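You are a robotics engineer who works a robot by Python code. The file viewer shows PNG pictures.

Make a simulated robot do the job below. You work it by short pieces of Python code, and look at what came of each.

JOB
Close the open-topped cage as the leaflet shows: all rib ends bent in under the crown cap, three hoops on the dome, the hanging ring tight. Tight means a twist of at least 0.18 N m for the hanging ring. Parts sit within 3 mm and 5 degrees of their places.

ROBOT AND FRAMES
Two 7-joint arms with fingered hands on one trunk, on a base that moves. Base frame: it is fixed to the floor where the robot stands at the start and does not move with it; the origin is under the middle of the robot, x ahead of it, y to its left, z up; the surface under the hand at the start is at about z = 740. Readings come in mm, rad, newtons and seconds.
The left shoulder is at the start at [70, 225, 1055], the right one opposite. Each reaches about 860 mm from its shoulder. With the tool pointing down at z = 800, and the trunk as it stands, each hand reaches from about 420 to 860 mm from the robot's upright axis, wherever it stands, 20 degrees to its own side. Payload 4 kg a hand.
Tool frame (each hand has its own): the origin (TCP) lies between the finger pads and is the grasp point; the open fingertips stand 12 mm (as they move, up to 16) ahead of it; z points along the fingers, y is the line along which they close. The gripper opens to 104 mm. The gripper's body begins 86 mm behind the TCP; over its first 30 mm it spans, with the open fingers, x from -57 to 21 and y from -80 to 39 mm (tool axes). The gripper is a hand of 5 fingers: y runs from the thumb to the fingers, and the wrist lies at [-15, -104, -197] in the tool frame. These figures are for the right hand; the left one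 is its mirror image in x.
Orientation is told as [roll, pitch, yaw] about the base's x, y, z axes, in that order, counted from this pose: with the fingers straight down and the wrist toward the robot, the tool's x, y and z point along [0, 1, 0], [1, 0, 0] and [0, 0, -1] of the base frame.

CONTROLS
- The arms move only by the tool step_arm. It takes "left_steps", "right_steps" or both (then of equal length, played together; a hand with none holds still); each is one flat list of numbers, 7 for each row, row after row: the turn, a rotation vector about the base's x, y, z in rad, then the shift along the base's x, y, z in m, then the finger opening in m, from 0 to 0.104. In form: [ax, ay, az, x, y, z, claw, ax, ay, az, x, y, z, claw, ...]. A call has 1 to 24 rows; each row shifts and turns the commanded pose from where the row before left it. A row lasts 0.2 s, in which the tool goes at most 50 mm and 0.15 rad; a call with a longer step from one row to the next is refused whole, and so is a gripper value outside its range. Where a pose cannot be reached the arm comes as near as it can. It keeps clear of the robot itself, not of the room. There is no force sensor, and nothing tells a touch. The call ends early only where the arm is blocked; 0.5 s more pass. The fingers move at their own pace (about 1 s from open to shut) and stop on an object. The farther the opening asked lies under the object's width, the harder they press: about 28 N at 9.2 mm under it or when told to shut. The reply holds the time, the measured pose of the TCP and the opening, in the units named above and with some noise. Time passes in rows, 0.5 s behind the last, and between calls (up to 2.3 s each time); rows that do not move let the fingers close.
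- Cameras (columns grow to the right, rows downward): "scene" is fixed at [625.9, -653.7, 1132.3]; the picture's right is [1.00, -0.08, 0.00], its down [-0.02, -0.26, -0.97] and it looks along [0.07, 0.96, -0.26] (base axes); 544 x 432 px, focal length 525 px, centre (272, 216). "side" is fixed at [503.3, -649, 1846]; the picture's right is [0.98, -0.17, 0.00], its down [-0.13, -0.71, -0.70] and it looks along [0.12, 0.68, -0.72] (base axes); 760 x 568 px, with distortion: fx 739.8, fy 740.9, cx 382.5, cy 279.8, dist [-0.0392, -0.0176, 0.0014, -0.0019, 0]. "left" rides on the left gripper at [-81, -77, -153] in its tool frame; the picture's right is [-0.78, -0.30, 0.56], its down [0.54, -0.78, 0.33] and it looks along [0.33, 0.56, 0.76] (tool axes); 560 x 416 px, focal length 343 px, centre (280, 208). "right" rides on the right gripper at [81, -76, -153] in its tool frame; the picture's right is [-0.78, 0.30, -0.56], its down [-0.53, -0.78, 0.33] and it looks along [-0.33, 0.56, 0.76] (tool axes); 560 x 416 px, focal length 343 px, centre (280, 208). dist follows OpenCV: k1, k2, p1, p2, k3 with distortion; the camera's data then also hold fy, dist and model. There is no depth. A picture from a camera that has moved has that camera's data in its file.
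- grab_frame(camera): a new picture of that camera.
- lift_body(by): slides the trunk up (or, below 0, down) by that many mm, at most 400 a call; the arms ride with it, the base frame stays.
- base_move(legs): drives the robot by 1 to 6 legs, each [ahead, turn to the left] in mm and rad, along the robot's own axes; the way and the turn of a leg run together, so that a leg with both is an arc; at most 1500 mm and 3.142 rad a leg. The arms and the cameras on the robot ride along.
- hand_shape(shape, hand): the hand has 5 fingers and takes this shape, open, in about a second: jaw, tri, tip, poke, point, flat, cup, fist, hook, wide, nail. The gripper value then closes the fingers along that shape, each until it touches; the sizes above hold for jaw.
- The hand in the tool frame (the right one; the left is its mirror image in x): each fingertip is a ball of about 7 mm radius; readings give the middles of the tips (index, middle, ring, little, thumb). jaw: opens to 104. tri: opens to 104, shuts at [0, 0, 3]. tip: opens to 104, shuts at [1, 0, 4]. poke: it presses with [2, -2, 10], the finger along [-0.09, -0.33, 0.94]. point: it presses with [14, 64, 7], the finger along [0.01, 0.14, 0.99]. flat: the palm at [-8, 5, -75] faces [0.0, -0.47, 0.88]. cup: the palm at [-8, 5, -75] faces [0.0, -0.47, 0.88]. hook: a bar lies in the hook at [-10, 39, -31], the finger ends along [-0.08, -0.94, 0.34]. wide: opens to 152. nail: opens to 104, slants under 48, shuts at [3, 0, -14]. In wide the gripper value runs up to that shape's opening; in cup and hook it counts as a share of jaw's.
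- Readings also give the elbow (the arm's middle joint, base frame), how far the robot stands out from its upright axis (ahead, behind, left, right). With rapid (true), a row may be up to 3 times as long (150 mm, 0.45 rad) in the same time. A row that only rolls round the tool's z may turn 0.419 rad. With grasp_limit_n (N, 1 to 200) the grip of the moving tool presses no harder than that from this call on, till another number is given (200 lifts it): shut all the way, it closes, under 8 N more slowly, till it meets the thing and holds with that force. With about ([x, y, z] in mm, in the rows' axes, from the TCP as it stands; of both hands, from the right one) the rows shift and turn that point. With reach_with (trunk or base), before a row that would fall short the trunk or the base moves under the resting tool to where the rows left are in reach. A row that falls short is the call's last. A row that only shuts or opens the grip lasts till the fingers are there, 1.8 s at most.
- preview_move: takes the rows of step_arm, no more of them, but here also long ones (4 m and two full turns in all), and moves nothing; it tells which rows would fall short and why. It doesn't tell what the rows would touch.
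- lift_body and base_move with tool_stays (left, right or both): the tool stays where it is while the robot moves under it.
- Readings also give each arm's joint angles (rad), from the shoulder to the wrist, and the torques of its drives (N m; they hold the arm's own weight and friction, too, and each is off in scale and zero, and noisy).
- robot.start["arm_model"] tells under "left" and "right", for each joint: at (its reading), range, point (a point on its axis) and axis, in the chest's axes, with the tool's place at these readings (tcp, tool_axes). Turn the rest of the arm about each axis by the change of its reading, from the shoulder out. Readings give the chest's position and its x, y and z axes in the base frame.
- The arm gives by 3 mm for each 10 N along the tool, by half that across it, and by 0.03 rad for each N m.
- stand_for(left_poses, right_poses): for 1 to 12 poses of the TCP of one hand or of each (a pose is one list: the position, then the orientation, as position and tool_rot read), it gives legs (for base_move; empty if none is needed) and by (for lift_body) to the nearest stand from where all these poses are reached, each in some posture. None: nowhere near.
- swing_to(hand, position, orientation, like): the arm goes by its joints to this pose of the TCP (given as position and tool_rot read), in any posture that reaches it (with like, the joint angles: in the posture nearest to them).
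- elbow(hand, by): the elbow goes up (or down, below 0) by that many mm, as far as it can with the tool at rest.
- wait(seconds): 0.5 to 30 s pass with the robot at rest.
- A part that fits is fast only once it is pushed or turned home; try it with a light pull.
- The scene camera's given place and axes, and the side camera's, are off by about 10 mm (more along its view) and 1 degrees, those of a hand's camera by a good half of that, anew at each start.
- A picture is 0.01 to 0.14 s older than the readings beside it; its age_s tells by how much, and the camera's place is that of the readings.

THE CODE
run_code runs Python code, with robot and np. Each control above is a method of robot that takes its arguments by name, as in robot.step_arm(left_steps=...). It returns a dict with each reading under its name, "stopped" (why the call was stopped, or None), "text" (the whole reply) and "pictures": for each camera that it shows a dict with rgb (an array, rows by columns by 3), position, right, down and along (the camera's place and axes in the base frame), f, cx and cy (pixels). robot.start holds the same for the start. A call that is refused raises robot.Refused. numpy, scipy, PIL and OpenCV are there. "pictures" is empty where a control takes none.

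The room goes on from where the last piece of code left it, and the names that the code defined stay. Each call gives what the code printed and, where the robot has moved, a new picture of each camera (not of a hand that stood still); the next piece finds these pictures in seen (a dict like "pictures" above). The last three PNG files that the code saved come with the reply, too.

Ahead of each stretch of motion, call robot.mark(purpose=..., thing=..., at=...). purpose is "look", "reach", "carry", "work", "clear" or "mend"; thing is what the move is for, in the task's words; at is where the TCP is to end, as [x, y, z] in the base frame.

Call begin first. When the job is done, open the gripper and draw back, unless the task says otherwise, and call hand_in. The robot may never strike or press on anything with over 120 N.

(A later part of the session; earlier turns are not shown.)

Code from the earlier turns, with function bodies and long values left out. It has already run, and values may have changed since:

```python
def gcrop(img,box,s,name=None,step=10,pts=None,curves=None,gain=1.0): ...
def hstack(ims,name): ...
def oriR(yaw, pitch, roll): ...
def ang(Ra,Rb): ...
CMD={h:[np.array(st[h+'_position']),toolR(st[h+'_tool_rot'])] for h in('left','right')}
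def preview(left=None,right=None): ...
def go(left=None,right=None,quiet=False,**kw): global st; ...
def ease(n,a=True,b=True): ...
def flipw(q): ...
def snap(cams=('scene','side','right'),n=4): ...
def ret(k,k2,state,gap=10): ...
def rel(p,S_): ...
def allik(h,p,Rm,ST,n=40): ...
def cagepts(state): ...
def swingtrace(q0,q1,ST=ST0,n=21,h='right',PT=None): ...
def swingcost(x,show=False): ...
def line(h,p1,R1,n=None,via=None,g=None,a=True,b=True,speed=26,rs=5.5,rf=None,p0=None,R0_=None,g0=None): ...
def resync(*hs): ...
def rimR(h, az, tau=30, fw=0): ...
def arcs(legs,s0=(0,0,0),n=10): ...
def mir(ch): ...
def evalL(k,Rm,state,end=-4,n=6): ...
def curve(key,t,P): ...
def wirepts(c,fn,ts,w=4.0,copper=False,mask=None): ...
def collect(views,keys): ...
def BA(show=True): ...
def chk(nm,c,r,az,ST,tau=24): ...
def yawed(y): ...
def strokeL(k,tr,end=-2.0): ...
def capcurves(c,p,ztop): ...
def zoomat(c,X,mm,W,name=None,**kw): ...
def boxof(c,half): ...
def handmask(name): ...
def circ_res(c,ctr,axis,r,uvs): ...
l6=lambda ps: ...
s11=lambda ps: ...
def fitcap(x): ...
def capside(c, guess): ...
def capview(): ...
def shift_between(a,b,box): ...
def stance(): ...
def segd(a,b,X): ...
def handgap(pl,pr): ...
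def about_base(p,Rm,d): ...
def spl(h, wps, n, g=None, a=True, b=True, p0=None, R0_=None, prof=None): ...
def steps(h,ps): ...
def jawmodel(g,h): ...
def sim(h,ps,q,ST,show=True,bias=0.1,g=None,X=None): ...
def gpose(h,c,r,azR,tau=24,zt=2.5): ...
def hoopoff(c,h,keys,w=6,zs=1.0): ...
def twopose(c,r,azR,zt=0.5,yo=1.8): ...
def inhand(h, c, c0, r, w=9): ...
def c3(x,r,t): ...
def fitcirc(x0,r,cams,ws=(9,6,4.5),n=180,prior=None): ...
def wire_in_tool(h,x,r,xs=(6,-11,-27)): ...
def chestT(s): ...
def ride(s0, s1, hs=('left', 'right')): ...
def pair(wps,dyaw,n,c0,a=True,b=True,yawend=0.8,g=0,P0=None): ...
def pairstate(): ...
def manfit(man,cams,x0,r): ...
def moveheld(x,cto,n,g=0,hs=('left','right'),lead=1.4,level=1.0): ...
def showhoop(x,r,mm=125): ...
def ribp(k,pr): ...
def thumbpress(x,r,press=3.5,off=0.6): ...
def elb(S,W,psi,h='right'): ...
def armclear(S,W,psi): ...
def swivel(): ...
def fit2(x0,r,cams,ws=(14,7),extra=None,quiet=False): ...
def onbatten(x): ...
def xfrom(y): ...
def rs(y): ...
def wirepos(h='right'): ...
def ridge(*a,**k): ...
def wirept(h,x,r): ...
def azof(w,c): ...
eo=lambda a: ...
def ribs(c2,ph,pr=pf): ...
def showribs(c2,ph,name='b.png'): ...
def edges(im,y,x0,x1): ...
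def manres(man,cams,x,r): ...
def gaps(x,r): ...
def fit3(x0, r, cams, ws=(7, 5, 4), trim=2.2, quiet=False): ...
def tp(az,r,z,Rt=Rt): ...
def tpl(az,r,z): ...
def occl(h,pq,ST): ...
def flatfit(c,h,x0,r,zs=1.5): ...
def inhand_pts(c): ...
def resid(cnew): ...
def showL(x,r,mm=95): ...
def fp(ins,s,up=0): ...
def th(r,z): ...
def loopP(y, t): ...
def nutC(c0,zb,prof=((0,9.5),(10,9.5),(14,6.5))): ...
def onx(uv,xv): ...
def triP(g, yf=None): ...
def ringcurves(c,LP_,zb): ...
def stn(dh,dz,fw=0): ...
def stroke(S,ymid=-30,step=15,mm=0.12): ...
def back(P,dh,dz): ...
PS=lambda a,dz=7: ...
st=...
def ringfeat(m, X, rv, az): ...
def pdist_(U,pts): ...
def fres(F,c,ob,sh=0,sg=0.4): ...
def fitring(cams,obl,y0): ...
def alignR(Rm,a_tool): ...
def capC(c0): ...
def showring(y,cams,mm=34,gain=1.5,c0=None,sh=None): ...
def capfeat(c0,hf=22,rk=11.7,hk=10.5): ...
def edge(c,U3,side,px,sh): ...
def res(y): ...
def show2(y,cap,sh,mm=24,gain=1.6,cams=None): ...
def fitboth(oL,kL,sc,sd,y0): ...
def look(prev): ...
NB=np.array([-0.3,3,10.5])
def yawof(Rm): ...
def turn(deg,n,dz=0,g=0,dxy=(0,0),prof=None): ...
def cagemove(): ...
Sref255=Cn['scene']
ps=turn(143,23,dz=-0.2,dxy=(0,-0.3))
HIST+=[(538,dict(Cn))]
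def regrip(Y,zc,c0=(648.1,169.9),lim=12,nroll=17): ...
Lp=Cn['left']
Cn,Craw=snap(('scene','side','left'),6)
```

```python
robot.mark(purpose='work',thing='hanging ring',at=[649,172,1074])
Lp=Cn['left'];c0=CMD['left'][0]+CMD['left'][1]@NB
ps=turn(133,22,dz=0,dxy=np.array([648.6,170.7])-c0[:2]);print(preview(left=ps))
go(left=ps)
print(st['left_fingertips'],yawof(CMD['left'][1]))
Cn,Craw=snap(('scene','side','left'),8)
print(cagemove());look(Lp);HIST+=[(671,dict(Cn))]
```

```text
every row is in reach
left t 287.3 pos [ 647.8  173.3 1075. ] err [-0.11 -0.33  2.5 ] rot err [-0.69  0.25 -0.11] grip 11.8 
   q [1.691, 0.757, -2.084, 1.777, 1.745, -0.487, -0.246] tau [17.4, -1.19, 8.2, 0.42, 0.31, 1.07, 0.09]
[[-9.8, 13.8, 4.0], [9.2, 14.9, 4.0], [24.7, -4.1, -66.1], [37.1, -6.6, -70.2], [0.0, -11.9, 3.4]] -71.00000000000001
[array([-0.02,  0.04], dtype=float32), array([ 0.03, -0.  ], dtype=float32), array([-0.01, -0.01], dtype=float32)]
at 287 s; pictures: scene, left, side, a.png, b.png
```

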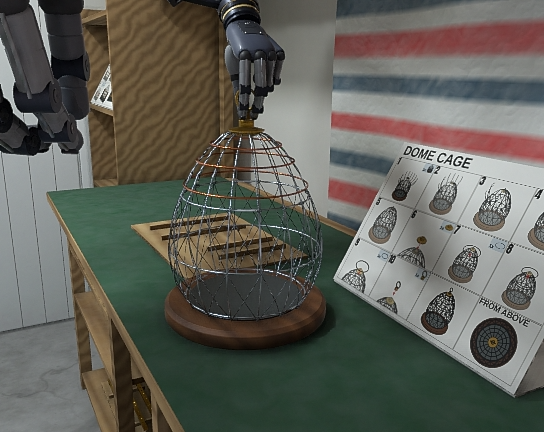

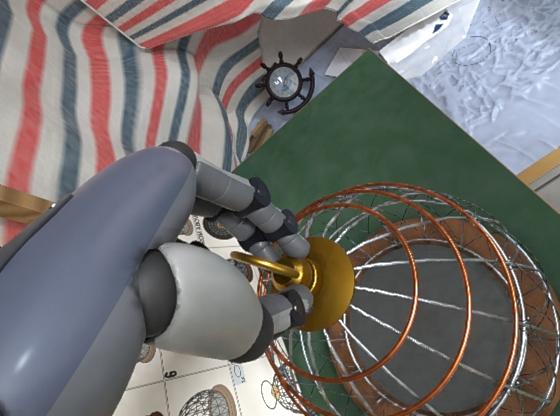

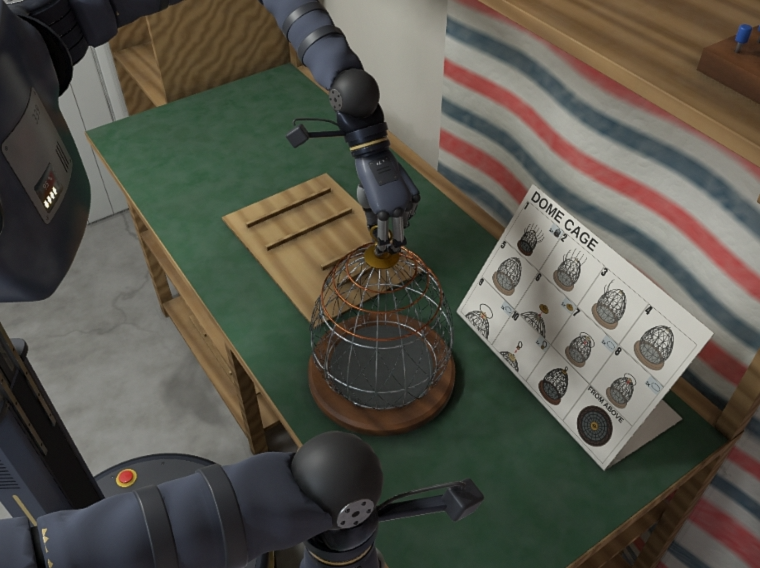

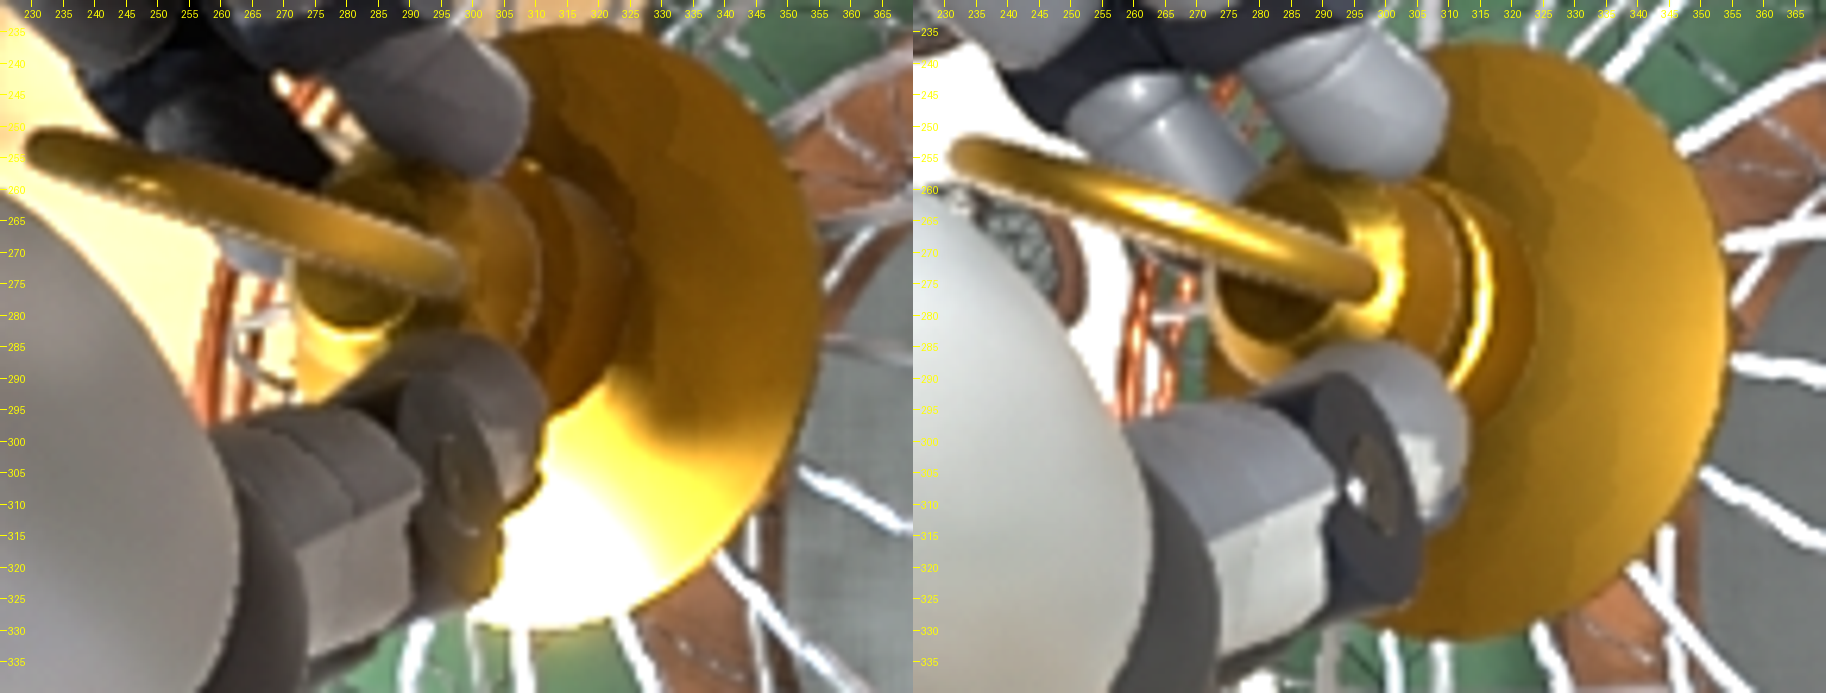

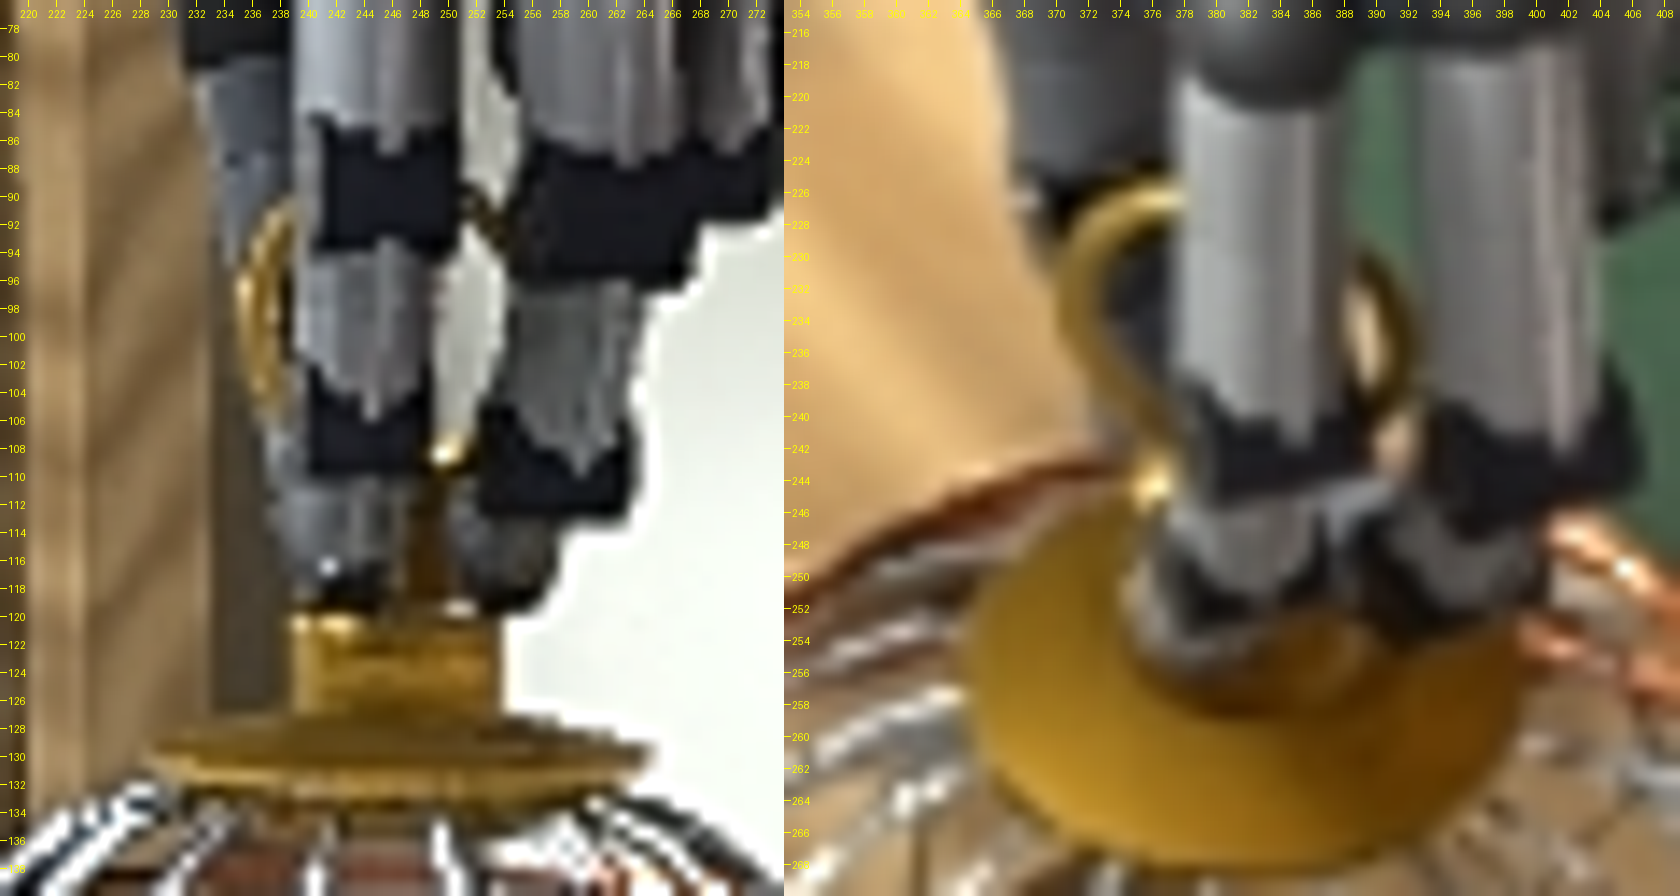

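```python
Lp=Cn['left']
ps=turn(134,22,dz=-0.1,dxy=(0,-0.3));print(preview(left=ps))
go(left=ps)
print(st['left_fingertips'],yawof(CMD['left'][1]))
Cn,Craw=snap(('scene','side','left'),12)
print(cagemove());look(Lp);HIST+=[(805,dict(Cn))]
I=Cn['scene']['rgb'].astype(float);print('crease R',I[109:115,244:249,0].mean(1).round(),' gap B',I[116:122,251:253,2].mean(1).round(),' bottom R',I[116:122,245:248,0].mean(1).round())
```

```text
every row is in reach
left t 291.9 pos [ 650.7  167.8 1074.4] err [-0.49 -1.06  2.  ] rot err [ 0.2   0.29 -0.19] grip 11.6 
   q [1.501, 0.162, -1.841, 0.958, 1.974, -1.885, -2.658] tau [20.83, -1.64, 5.79, -0.77, 0.78, -1.13, -0.04]
[[-9.8, 13.8, 4.0], [9.0, 14.0, 3.6], [24.7, -4.1, -66.1], [37.1, -6.6, -70.2], [0.0, -11.9, 3.4]] 154.99999999999997
[array([-0.01,  0.04], dtype=float32), array([0.02, 0.01], dtype=float32), array([-0., -0.], dtype=float32)]
crease R [26. 43. 39. 39. 98. 93.]  gap B [ 24.  26.  63. 121.  20.  26.]  bottom R [92. 92. 90. 82. 73. 87.]
at 292 s; pictures: scene, left, side, a.png, b.png
```

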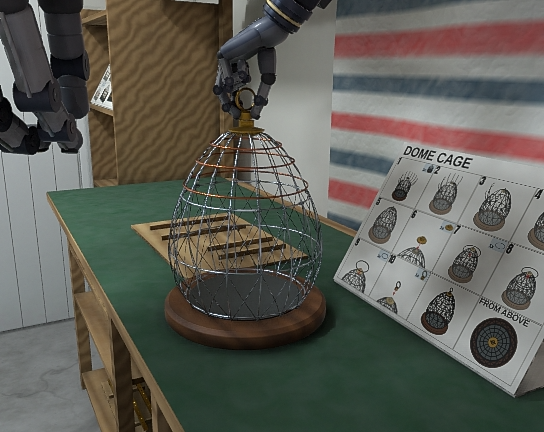

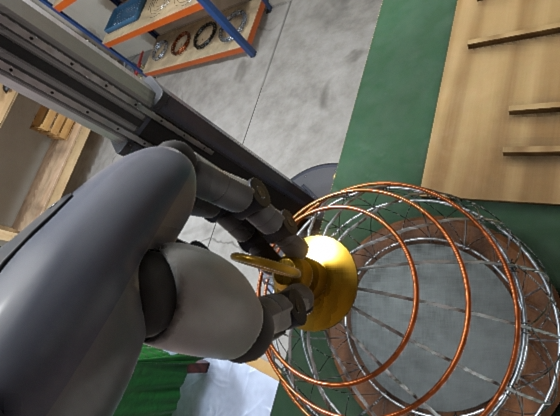

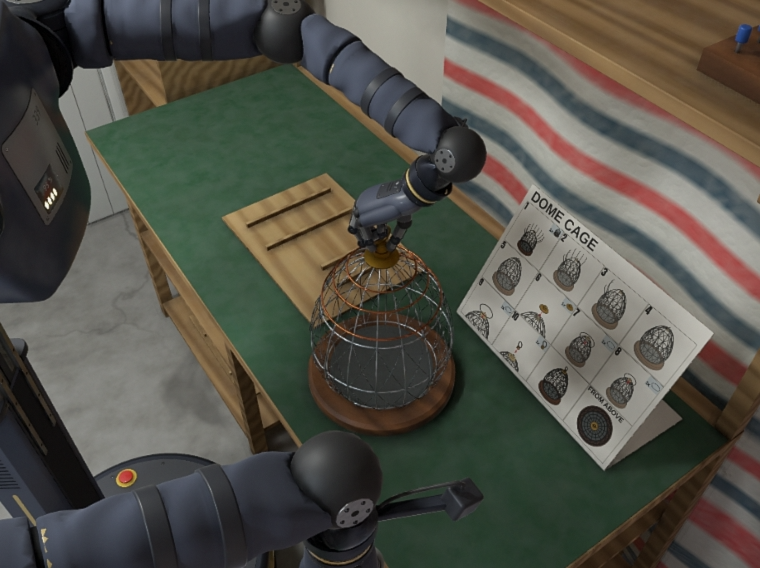

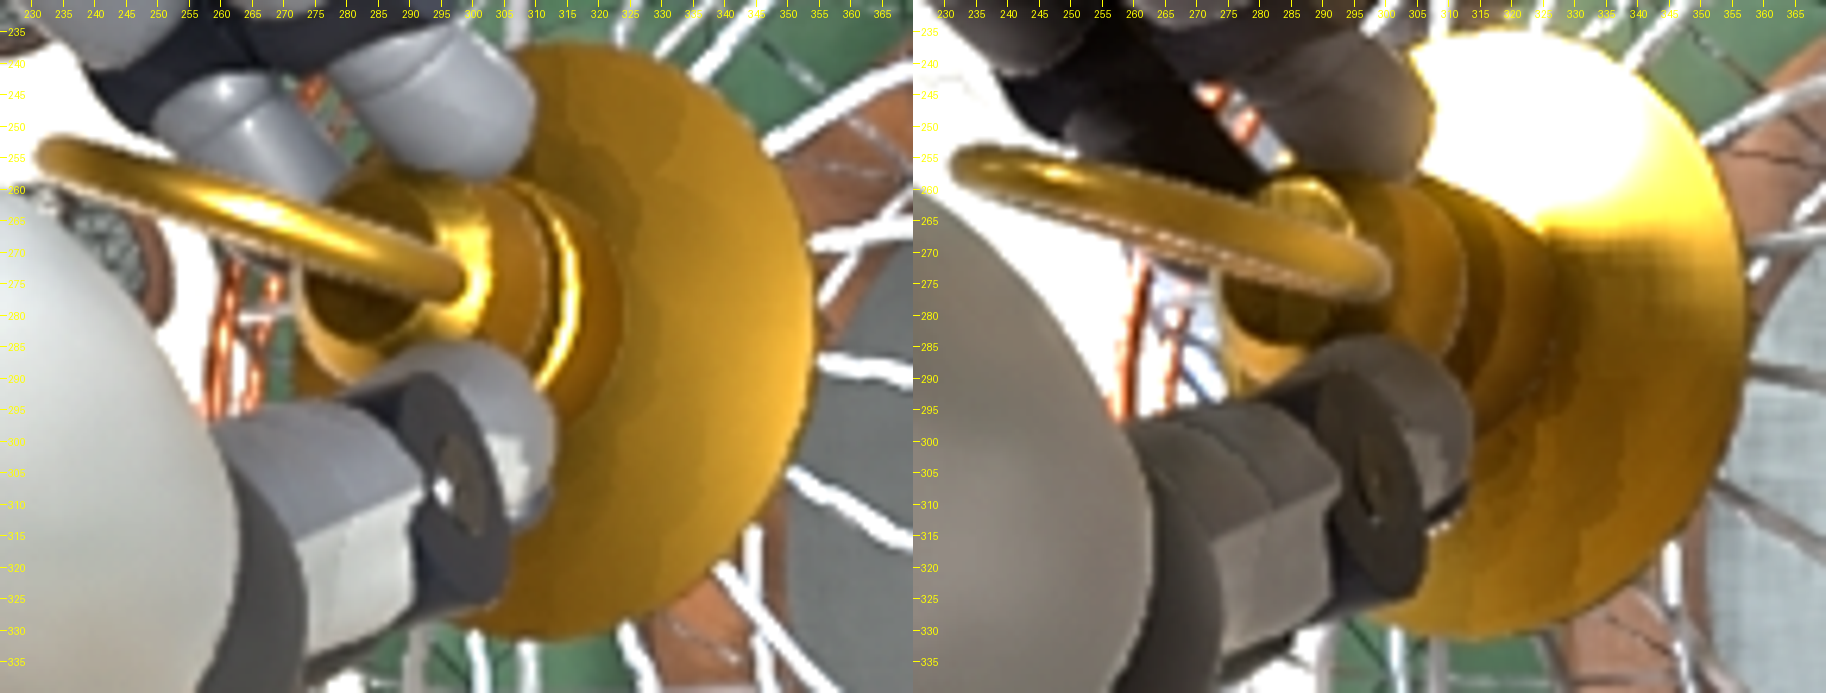

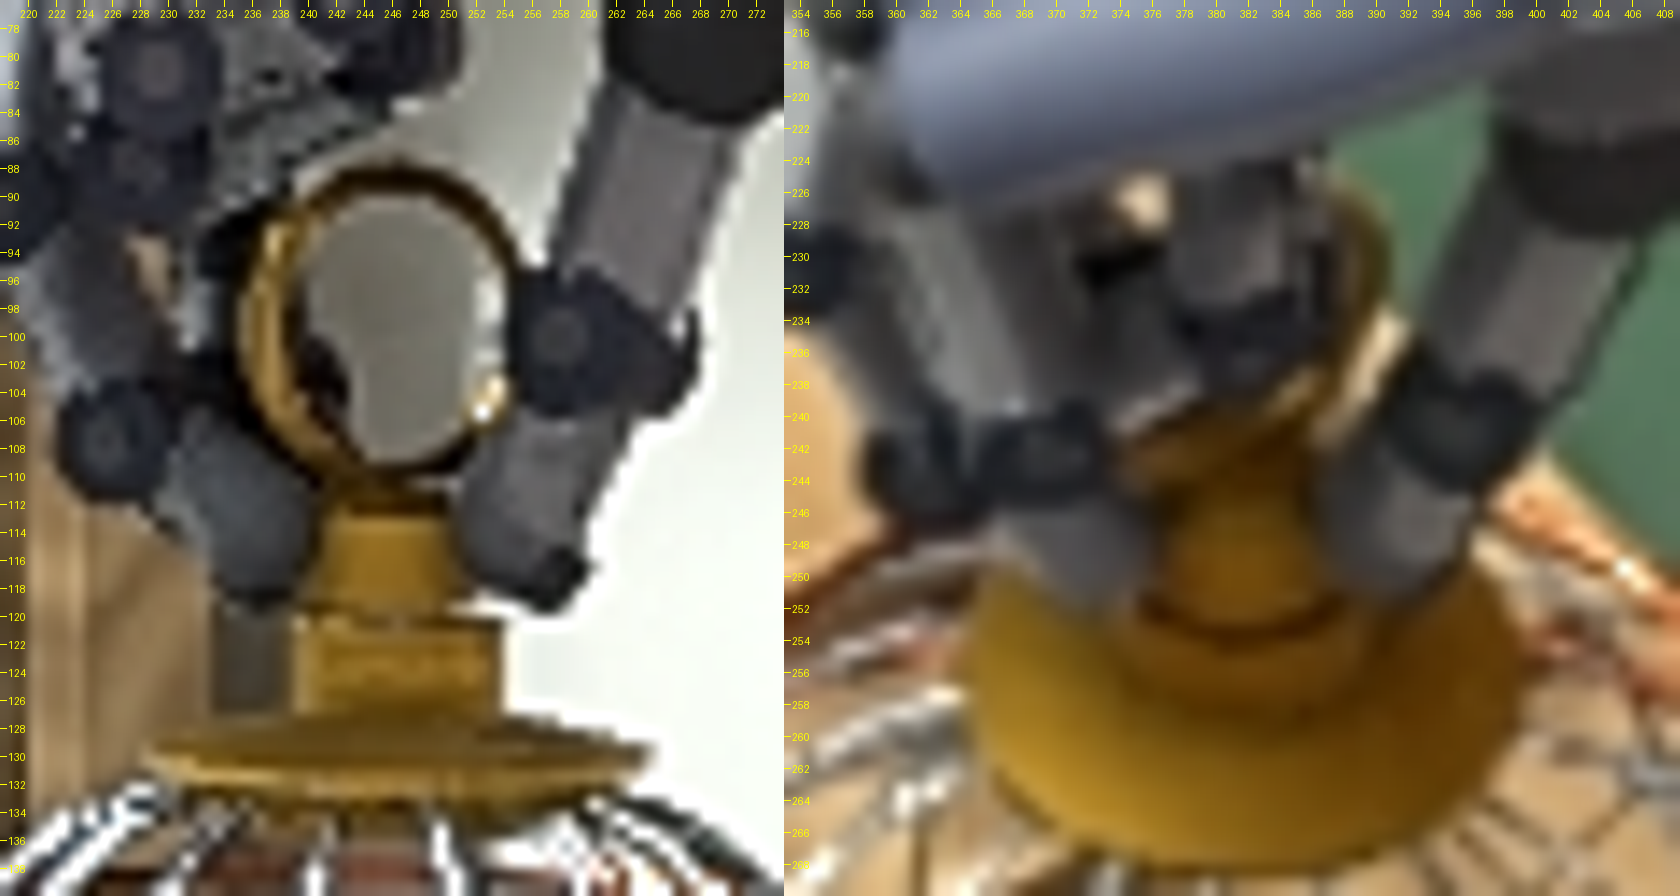

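```python
regrip(83,1071.9,c0=(648.1,170.1),nroll=18)
print(st['left_fingertips'])
Cn,Craw=snap(('scene','side','left'),4);Lp=Cn['left'];print(cagemove())
if st['left_grip_width']>9 and max(np.abs(x).max() for x in cagemove())<0.3:
    robot.mark(purpose='work',thing='hanging ring',at=[649,172,1074])
    c0=CMD['left'][0]+CMD['left'][1]@NB
    ps=turn(140,23,dz=0,dxy=np.array([648.6,170.7])-c0[:2]);print(preview(left=ps))
    go(left=ps)
    print(st['left_fingertips'],yawof(CMD['left'][1]))
    Cn,Craw=snap(('scene','side','left'),8)
    print(cagemove());HIST+=[(945,dict(Cn))]
look(Lp)
```

```text
every row is in reach 21.853469429624724
left t 300.1 pos [ 645.5  166.7 1073.7] err [-1.94 -0.46  1.8 ] rot err [ 0.54 -0.3  -0.21] grip 13.9 
   q [1.567, 0.195, -1.916, 1.456, 1.407, -1.85, 2.833] tau [19.69, -1.29, 6.72, -1.13, -0.35, -0.64, 0.04]
[[-9.0, 17.0, 3.4], [9.0, 14.0, 3.6], [24.4, -6.4, -63.1], [35.6, -6.6, -67.7], [0.3, -11.3, 2.9]]
[array([-0.02,  0.05], dtype=float32), array([0.02, 0.  ], dtype=float32), array([0., 0.], dtype=float32)]
every row is in reach
left t 305.2 pos [ 647.9  173.6 1075. ] err [0.68 0.22 3.1 ] rot err [-0.67 -0.23 -0.24] grip 12.0 
   q [1.775, 0.738, -2.192, 1.874, 1.271, -0.44, 0.452] tau [16.18, -2.41, 7.8, 1.22, 0.19, 1.63, 0.12]
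[[-9.5, 15.9, 4.1], [9.0, 14.0, 3.6], [24.5, -4.2, -65.1], [36.7, -4.4, -70.1], [0.0, -12.1, 3.0]] -56.99999999999999
[array([-0.02,  0.06], dtype=float32), array([ 0.01, -0.  ], dtype=float32), array([-0., -0.], dtype=float32)]
at 305 s; pictures: scene, left, side, a.png, b.png
```

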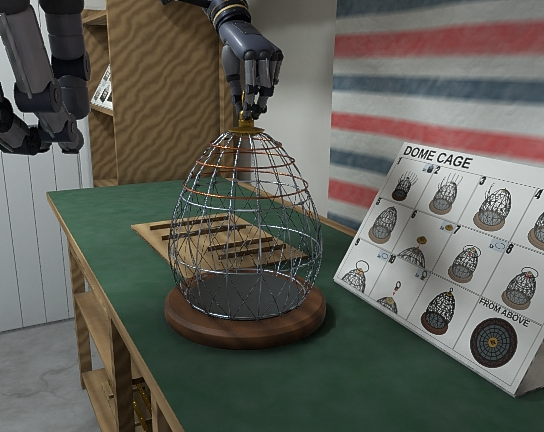

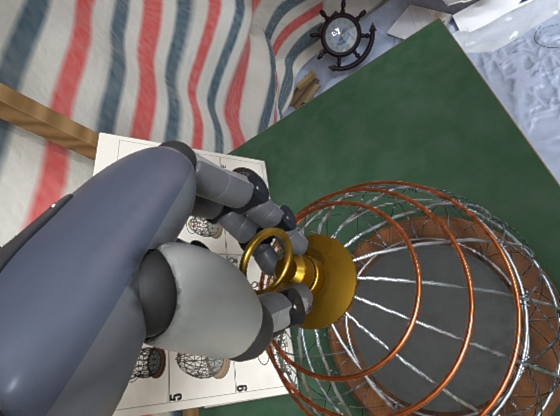

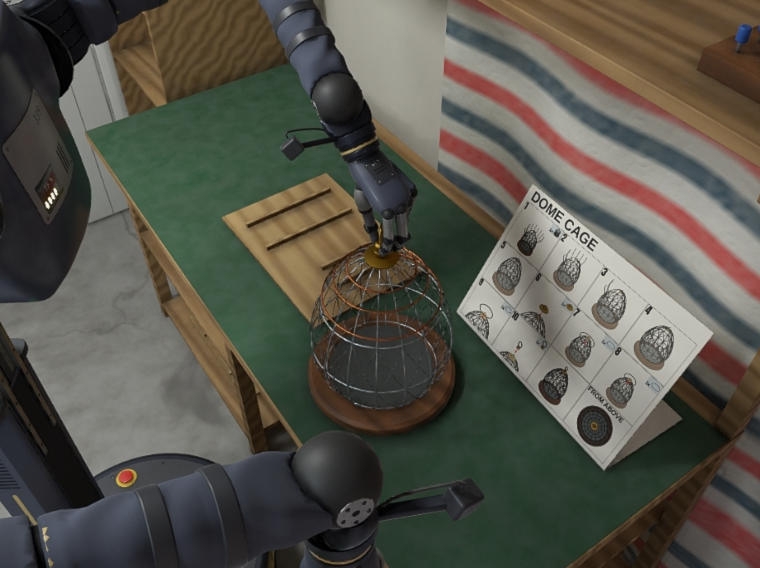

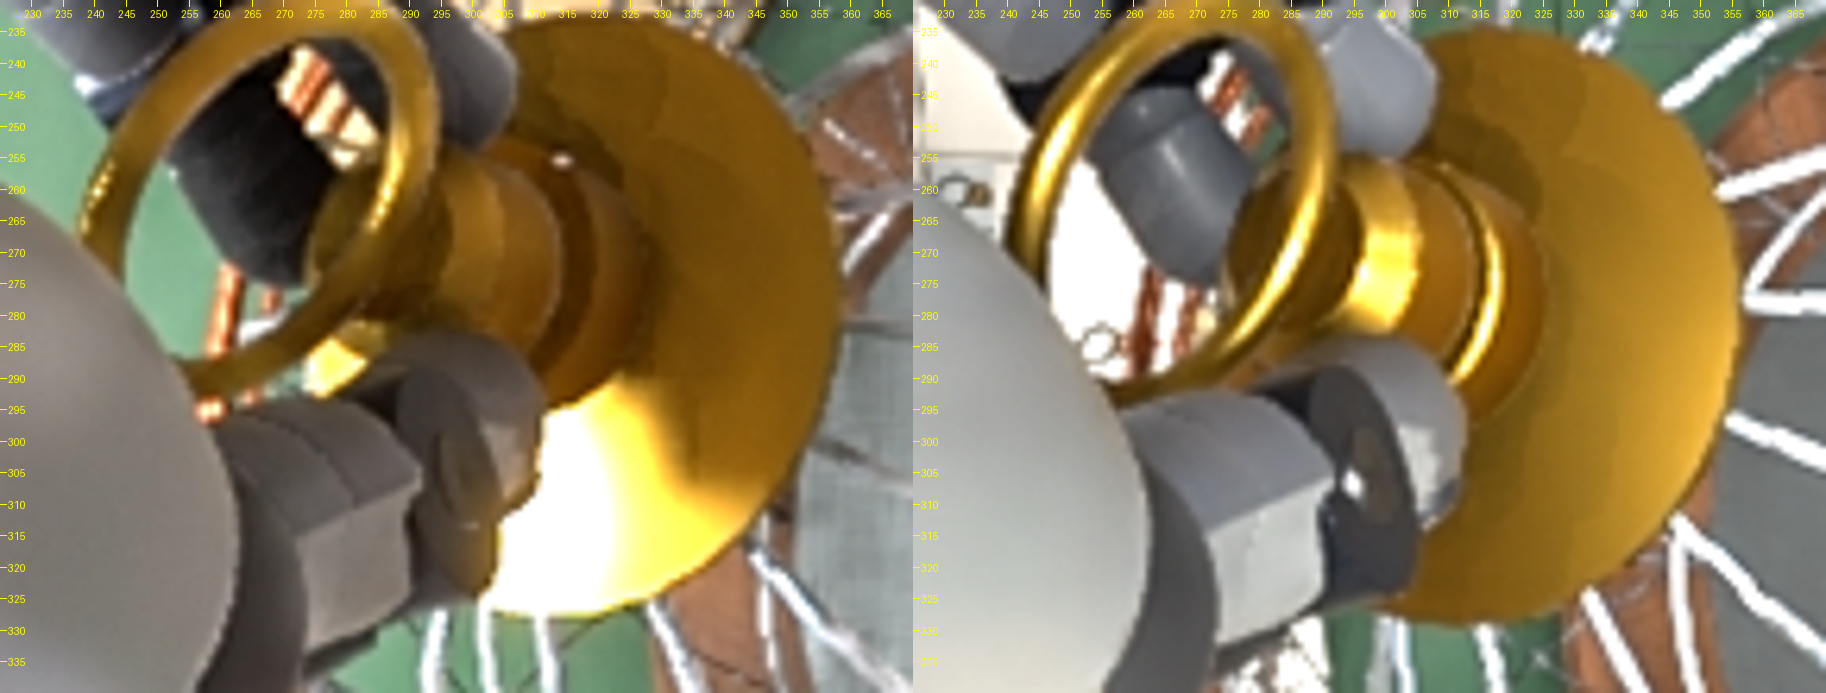

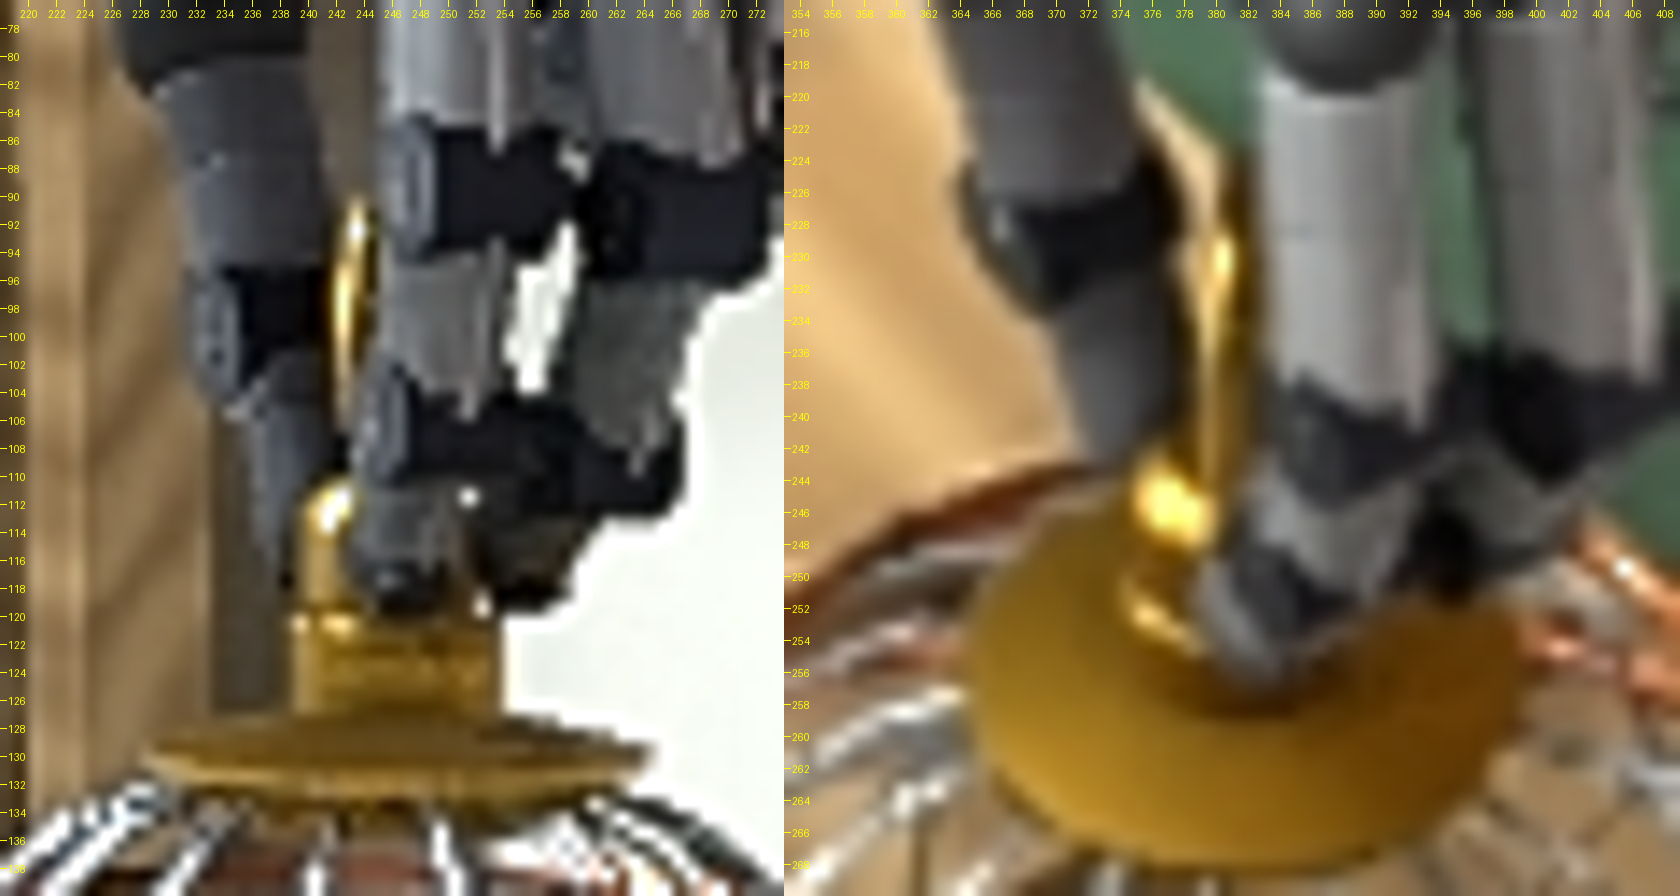

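```python
Lp=Cn['left']
ps=turn(55,9,dz=0.2,dxy=(0.2,0));go(left=ps)
print(st['left_fingertips'],yawof(CMD['left'][1]))
Cn,Craw=snap(('scene','side','left'),6)
print(cagemove());HIST+=[(1000,dict(Cn))];look(Lp)
```

```text
left t 307.6 pos [ 651.6  171.6 1075.6] err [ 1.4  -1.77  3.5 ] rot err [-0.2   0.27 -0.47] grip 12.1 
   q [1.482, 0.648, -1.765, 1.428, 2.183, -1.056, -1.299] tau [19.76, -0.16, 7.86, 1.62, 1.02, 0.02, 0.16]
[[-9.5, 15.9, 4.1], [8.7, 12.7, 4.4], [24.5, -4.2, -65.1], [36.7, -4.4, -70.1], [0.0, -12.1, 3.0]] -111.99999999999999
[array([-0.02,  0.05], dtype=float32), array([ 0.01, -0.01], dtype=float32), array([0.01, 0.  ], dtype=float32)]
at 308 s; pictures: scene, left, side, a.png, b.png
```

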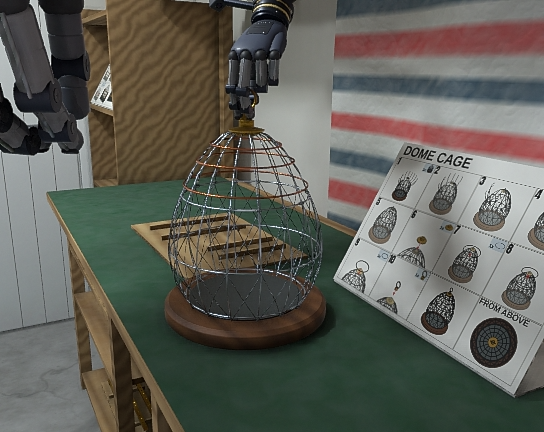

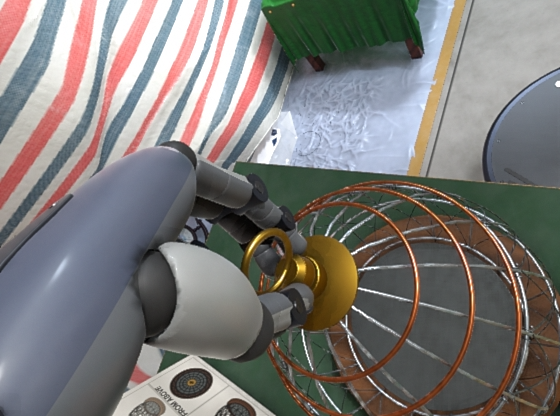

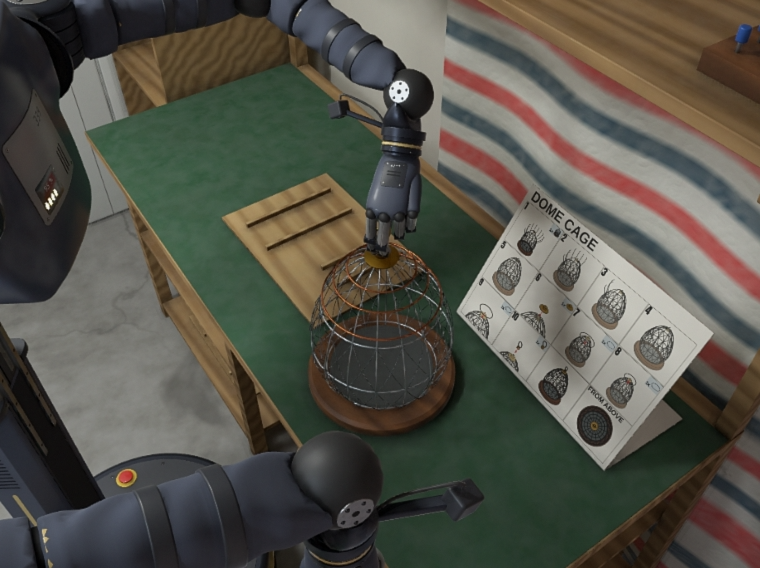

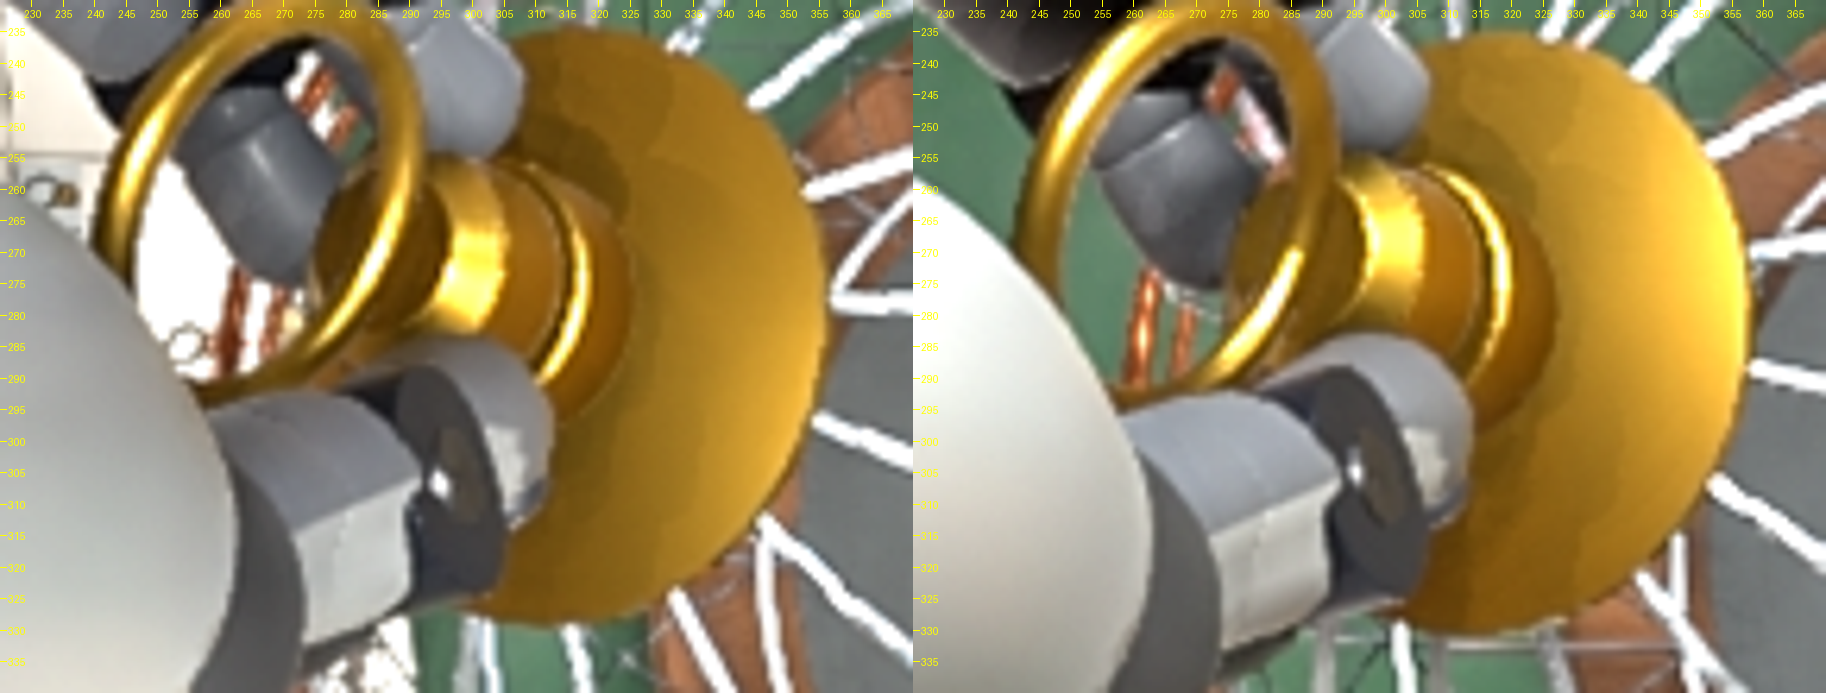

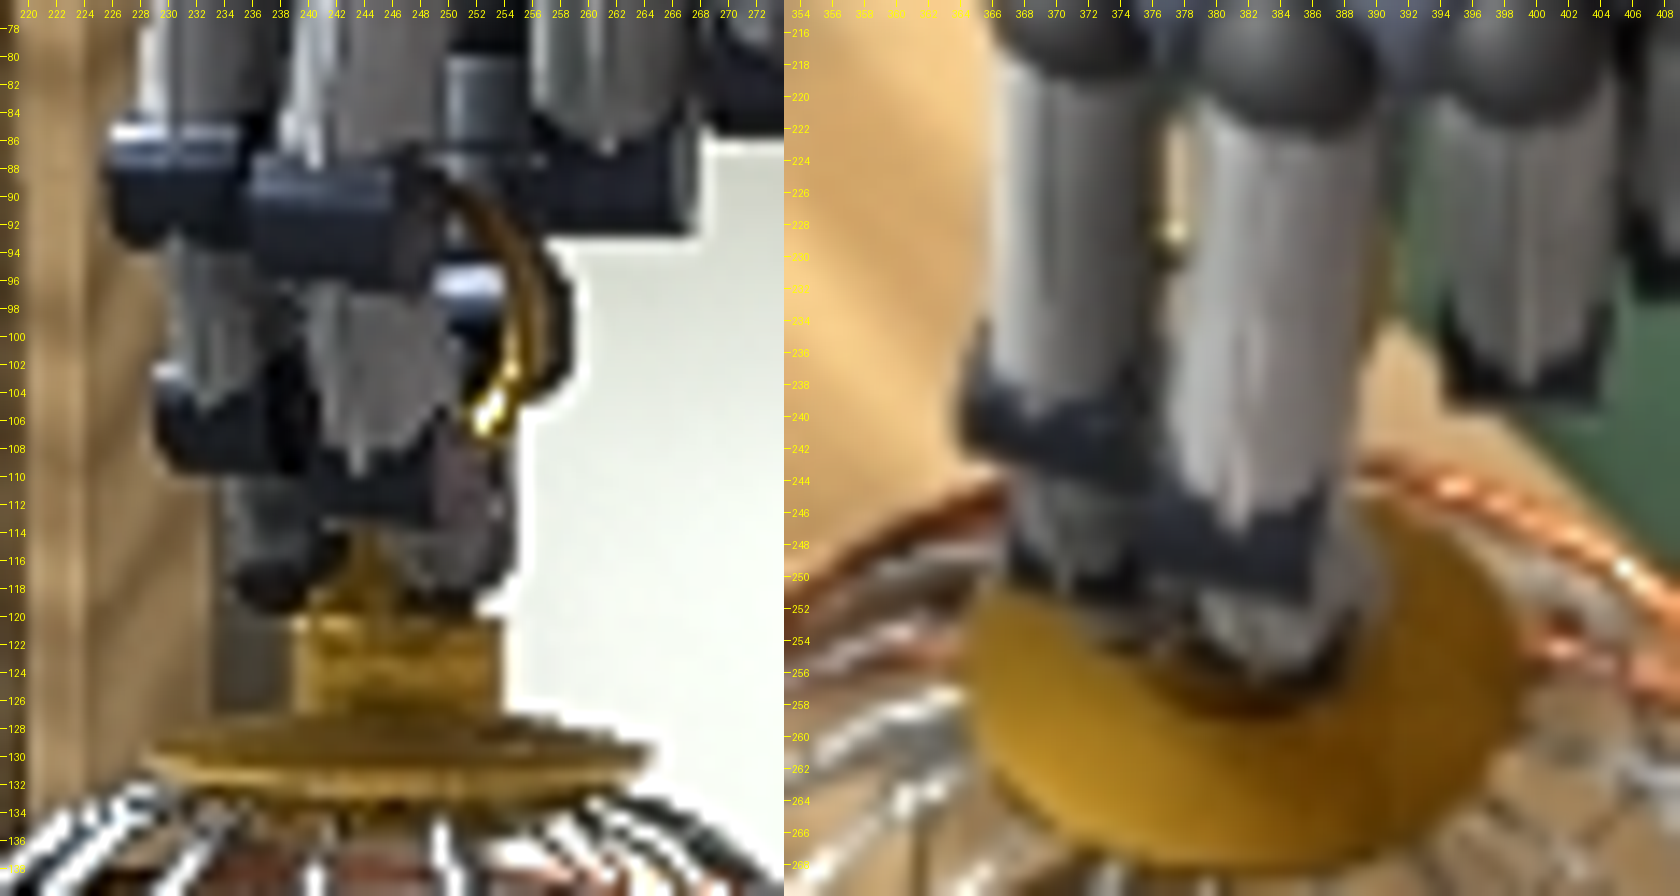

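```python
Lp=Cn['left'];NB=np.array([-1.4,3.2,10.5])
c0=CMD['left'][0]+CMD['left'][1]@NB;print(c0)
ps=turn(45,8,dz=0.2,dxy=np.array([648.7,170.5])-c0[:2]);go(left=ps)
print(st['left_fingertips'],yawof(CMD['left'][1]))
Cn,Craw=snap(('scene','side','left'),6)
print(cagemove());HIST+=[(1045,dict(Cn))];look(Lp)
```

```text
[ 647.71  170.93 1061.6 ]
left t 309.6 pos [ 651.4  169.2 1075.1] err [-0.79 -1.26  2.8 ] rot err [-0.19  0.29 -0.16] grip 12.1 
   q [1.461, 0.372, -1.738, 1.059, 2.19, -1.593, -1.988] tau [20.2, -1.21, 6.73, 0.3, 1.06, -1.02, 0.05]
[[-9.5, 15.9, 4.1], [8.7, 12.7, 4.4], [24.5, -4.2, -65.1], [36.7, -4.4, -70.1], [-0.5, -12.1, 2.9]] -157.0
[array([-0.02,  0.05], dtype=float32), array([0.02, 0.  ], dtype=float32), array([-0.01, -0.  ], dtype=float32)]
at 310 s; pictures: scene, left, side, a.png, b.png
```

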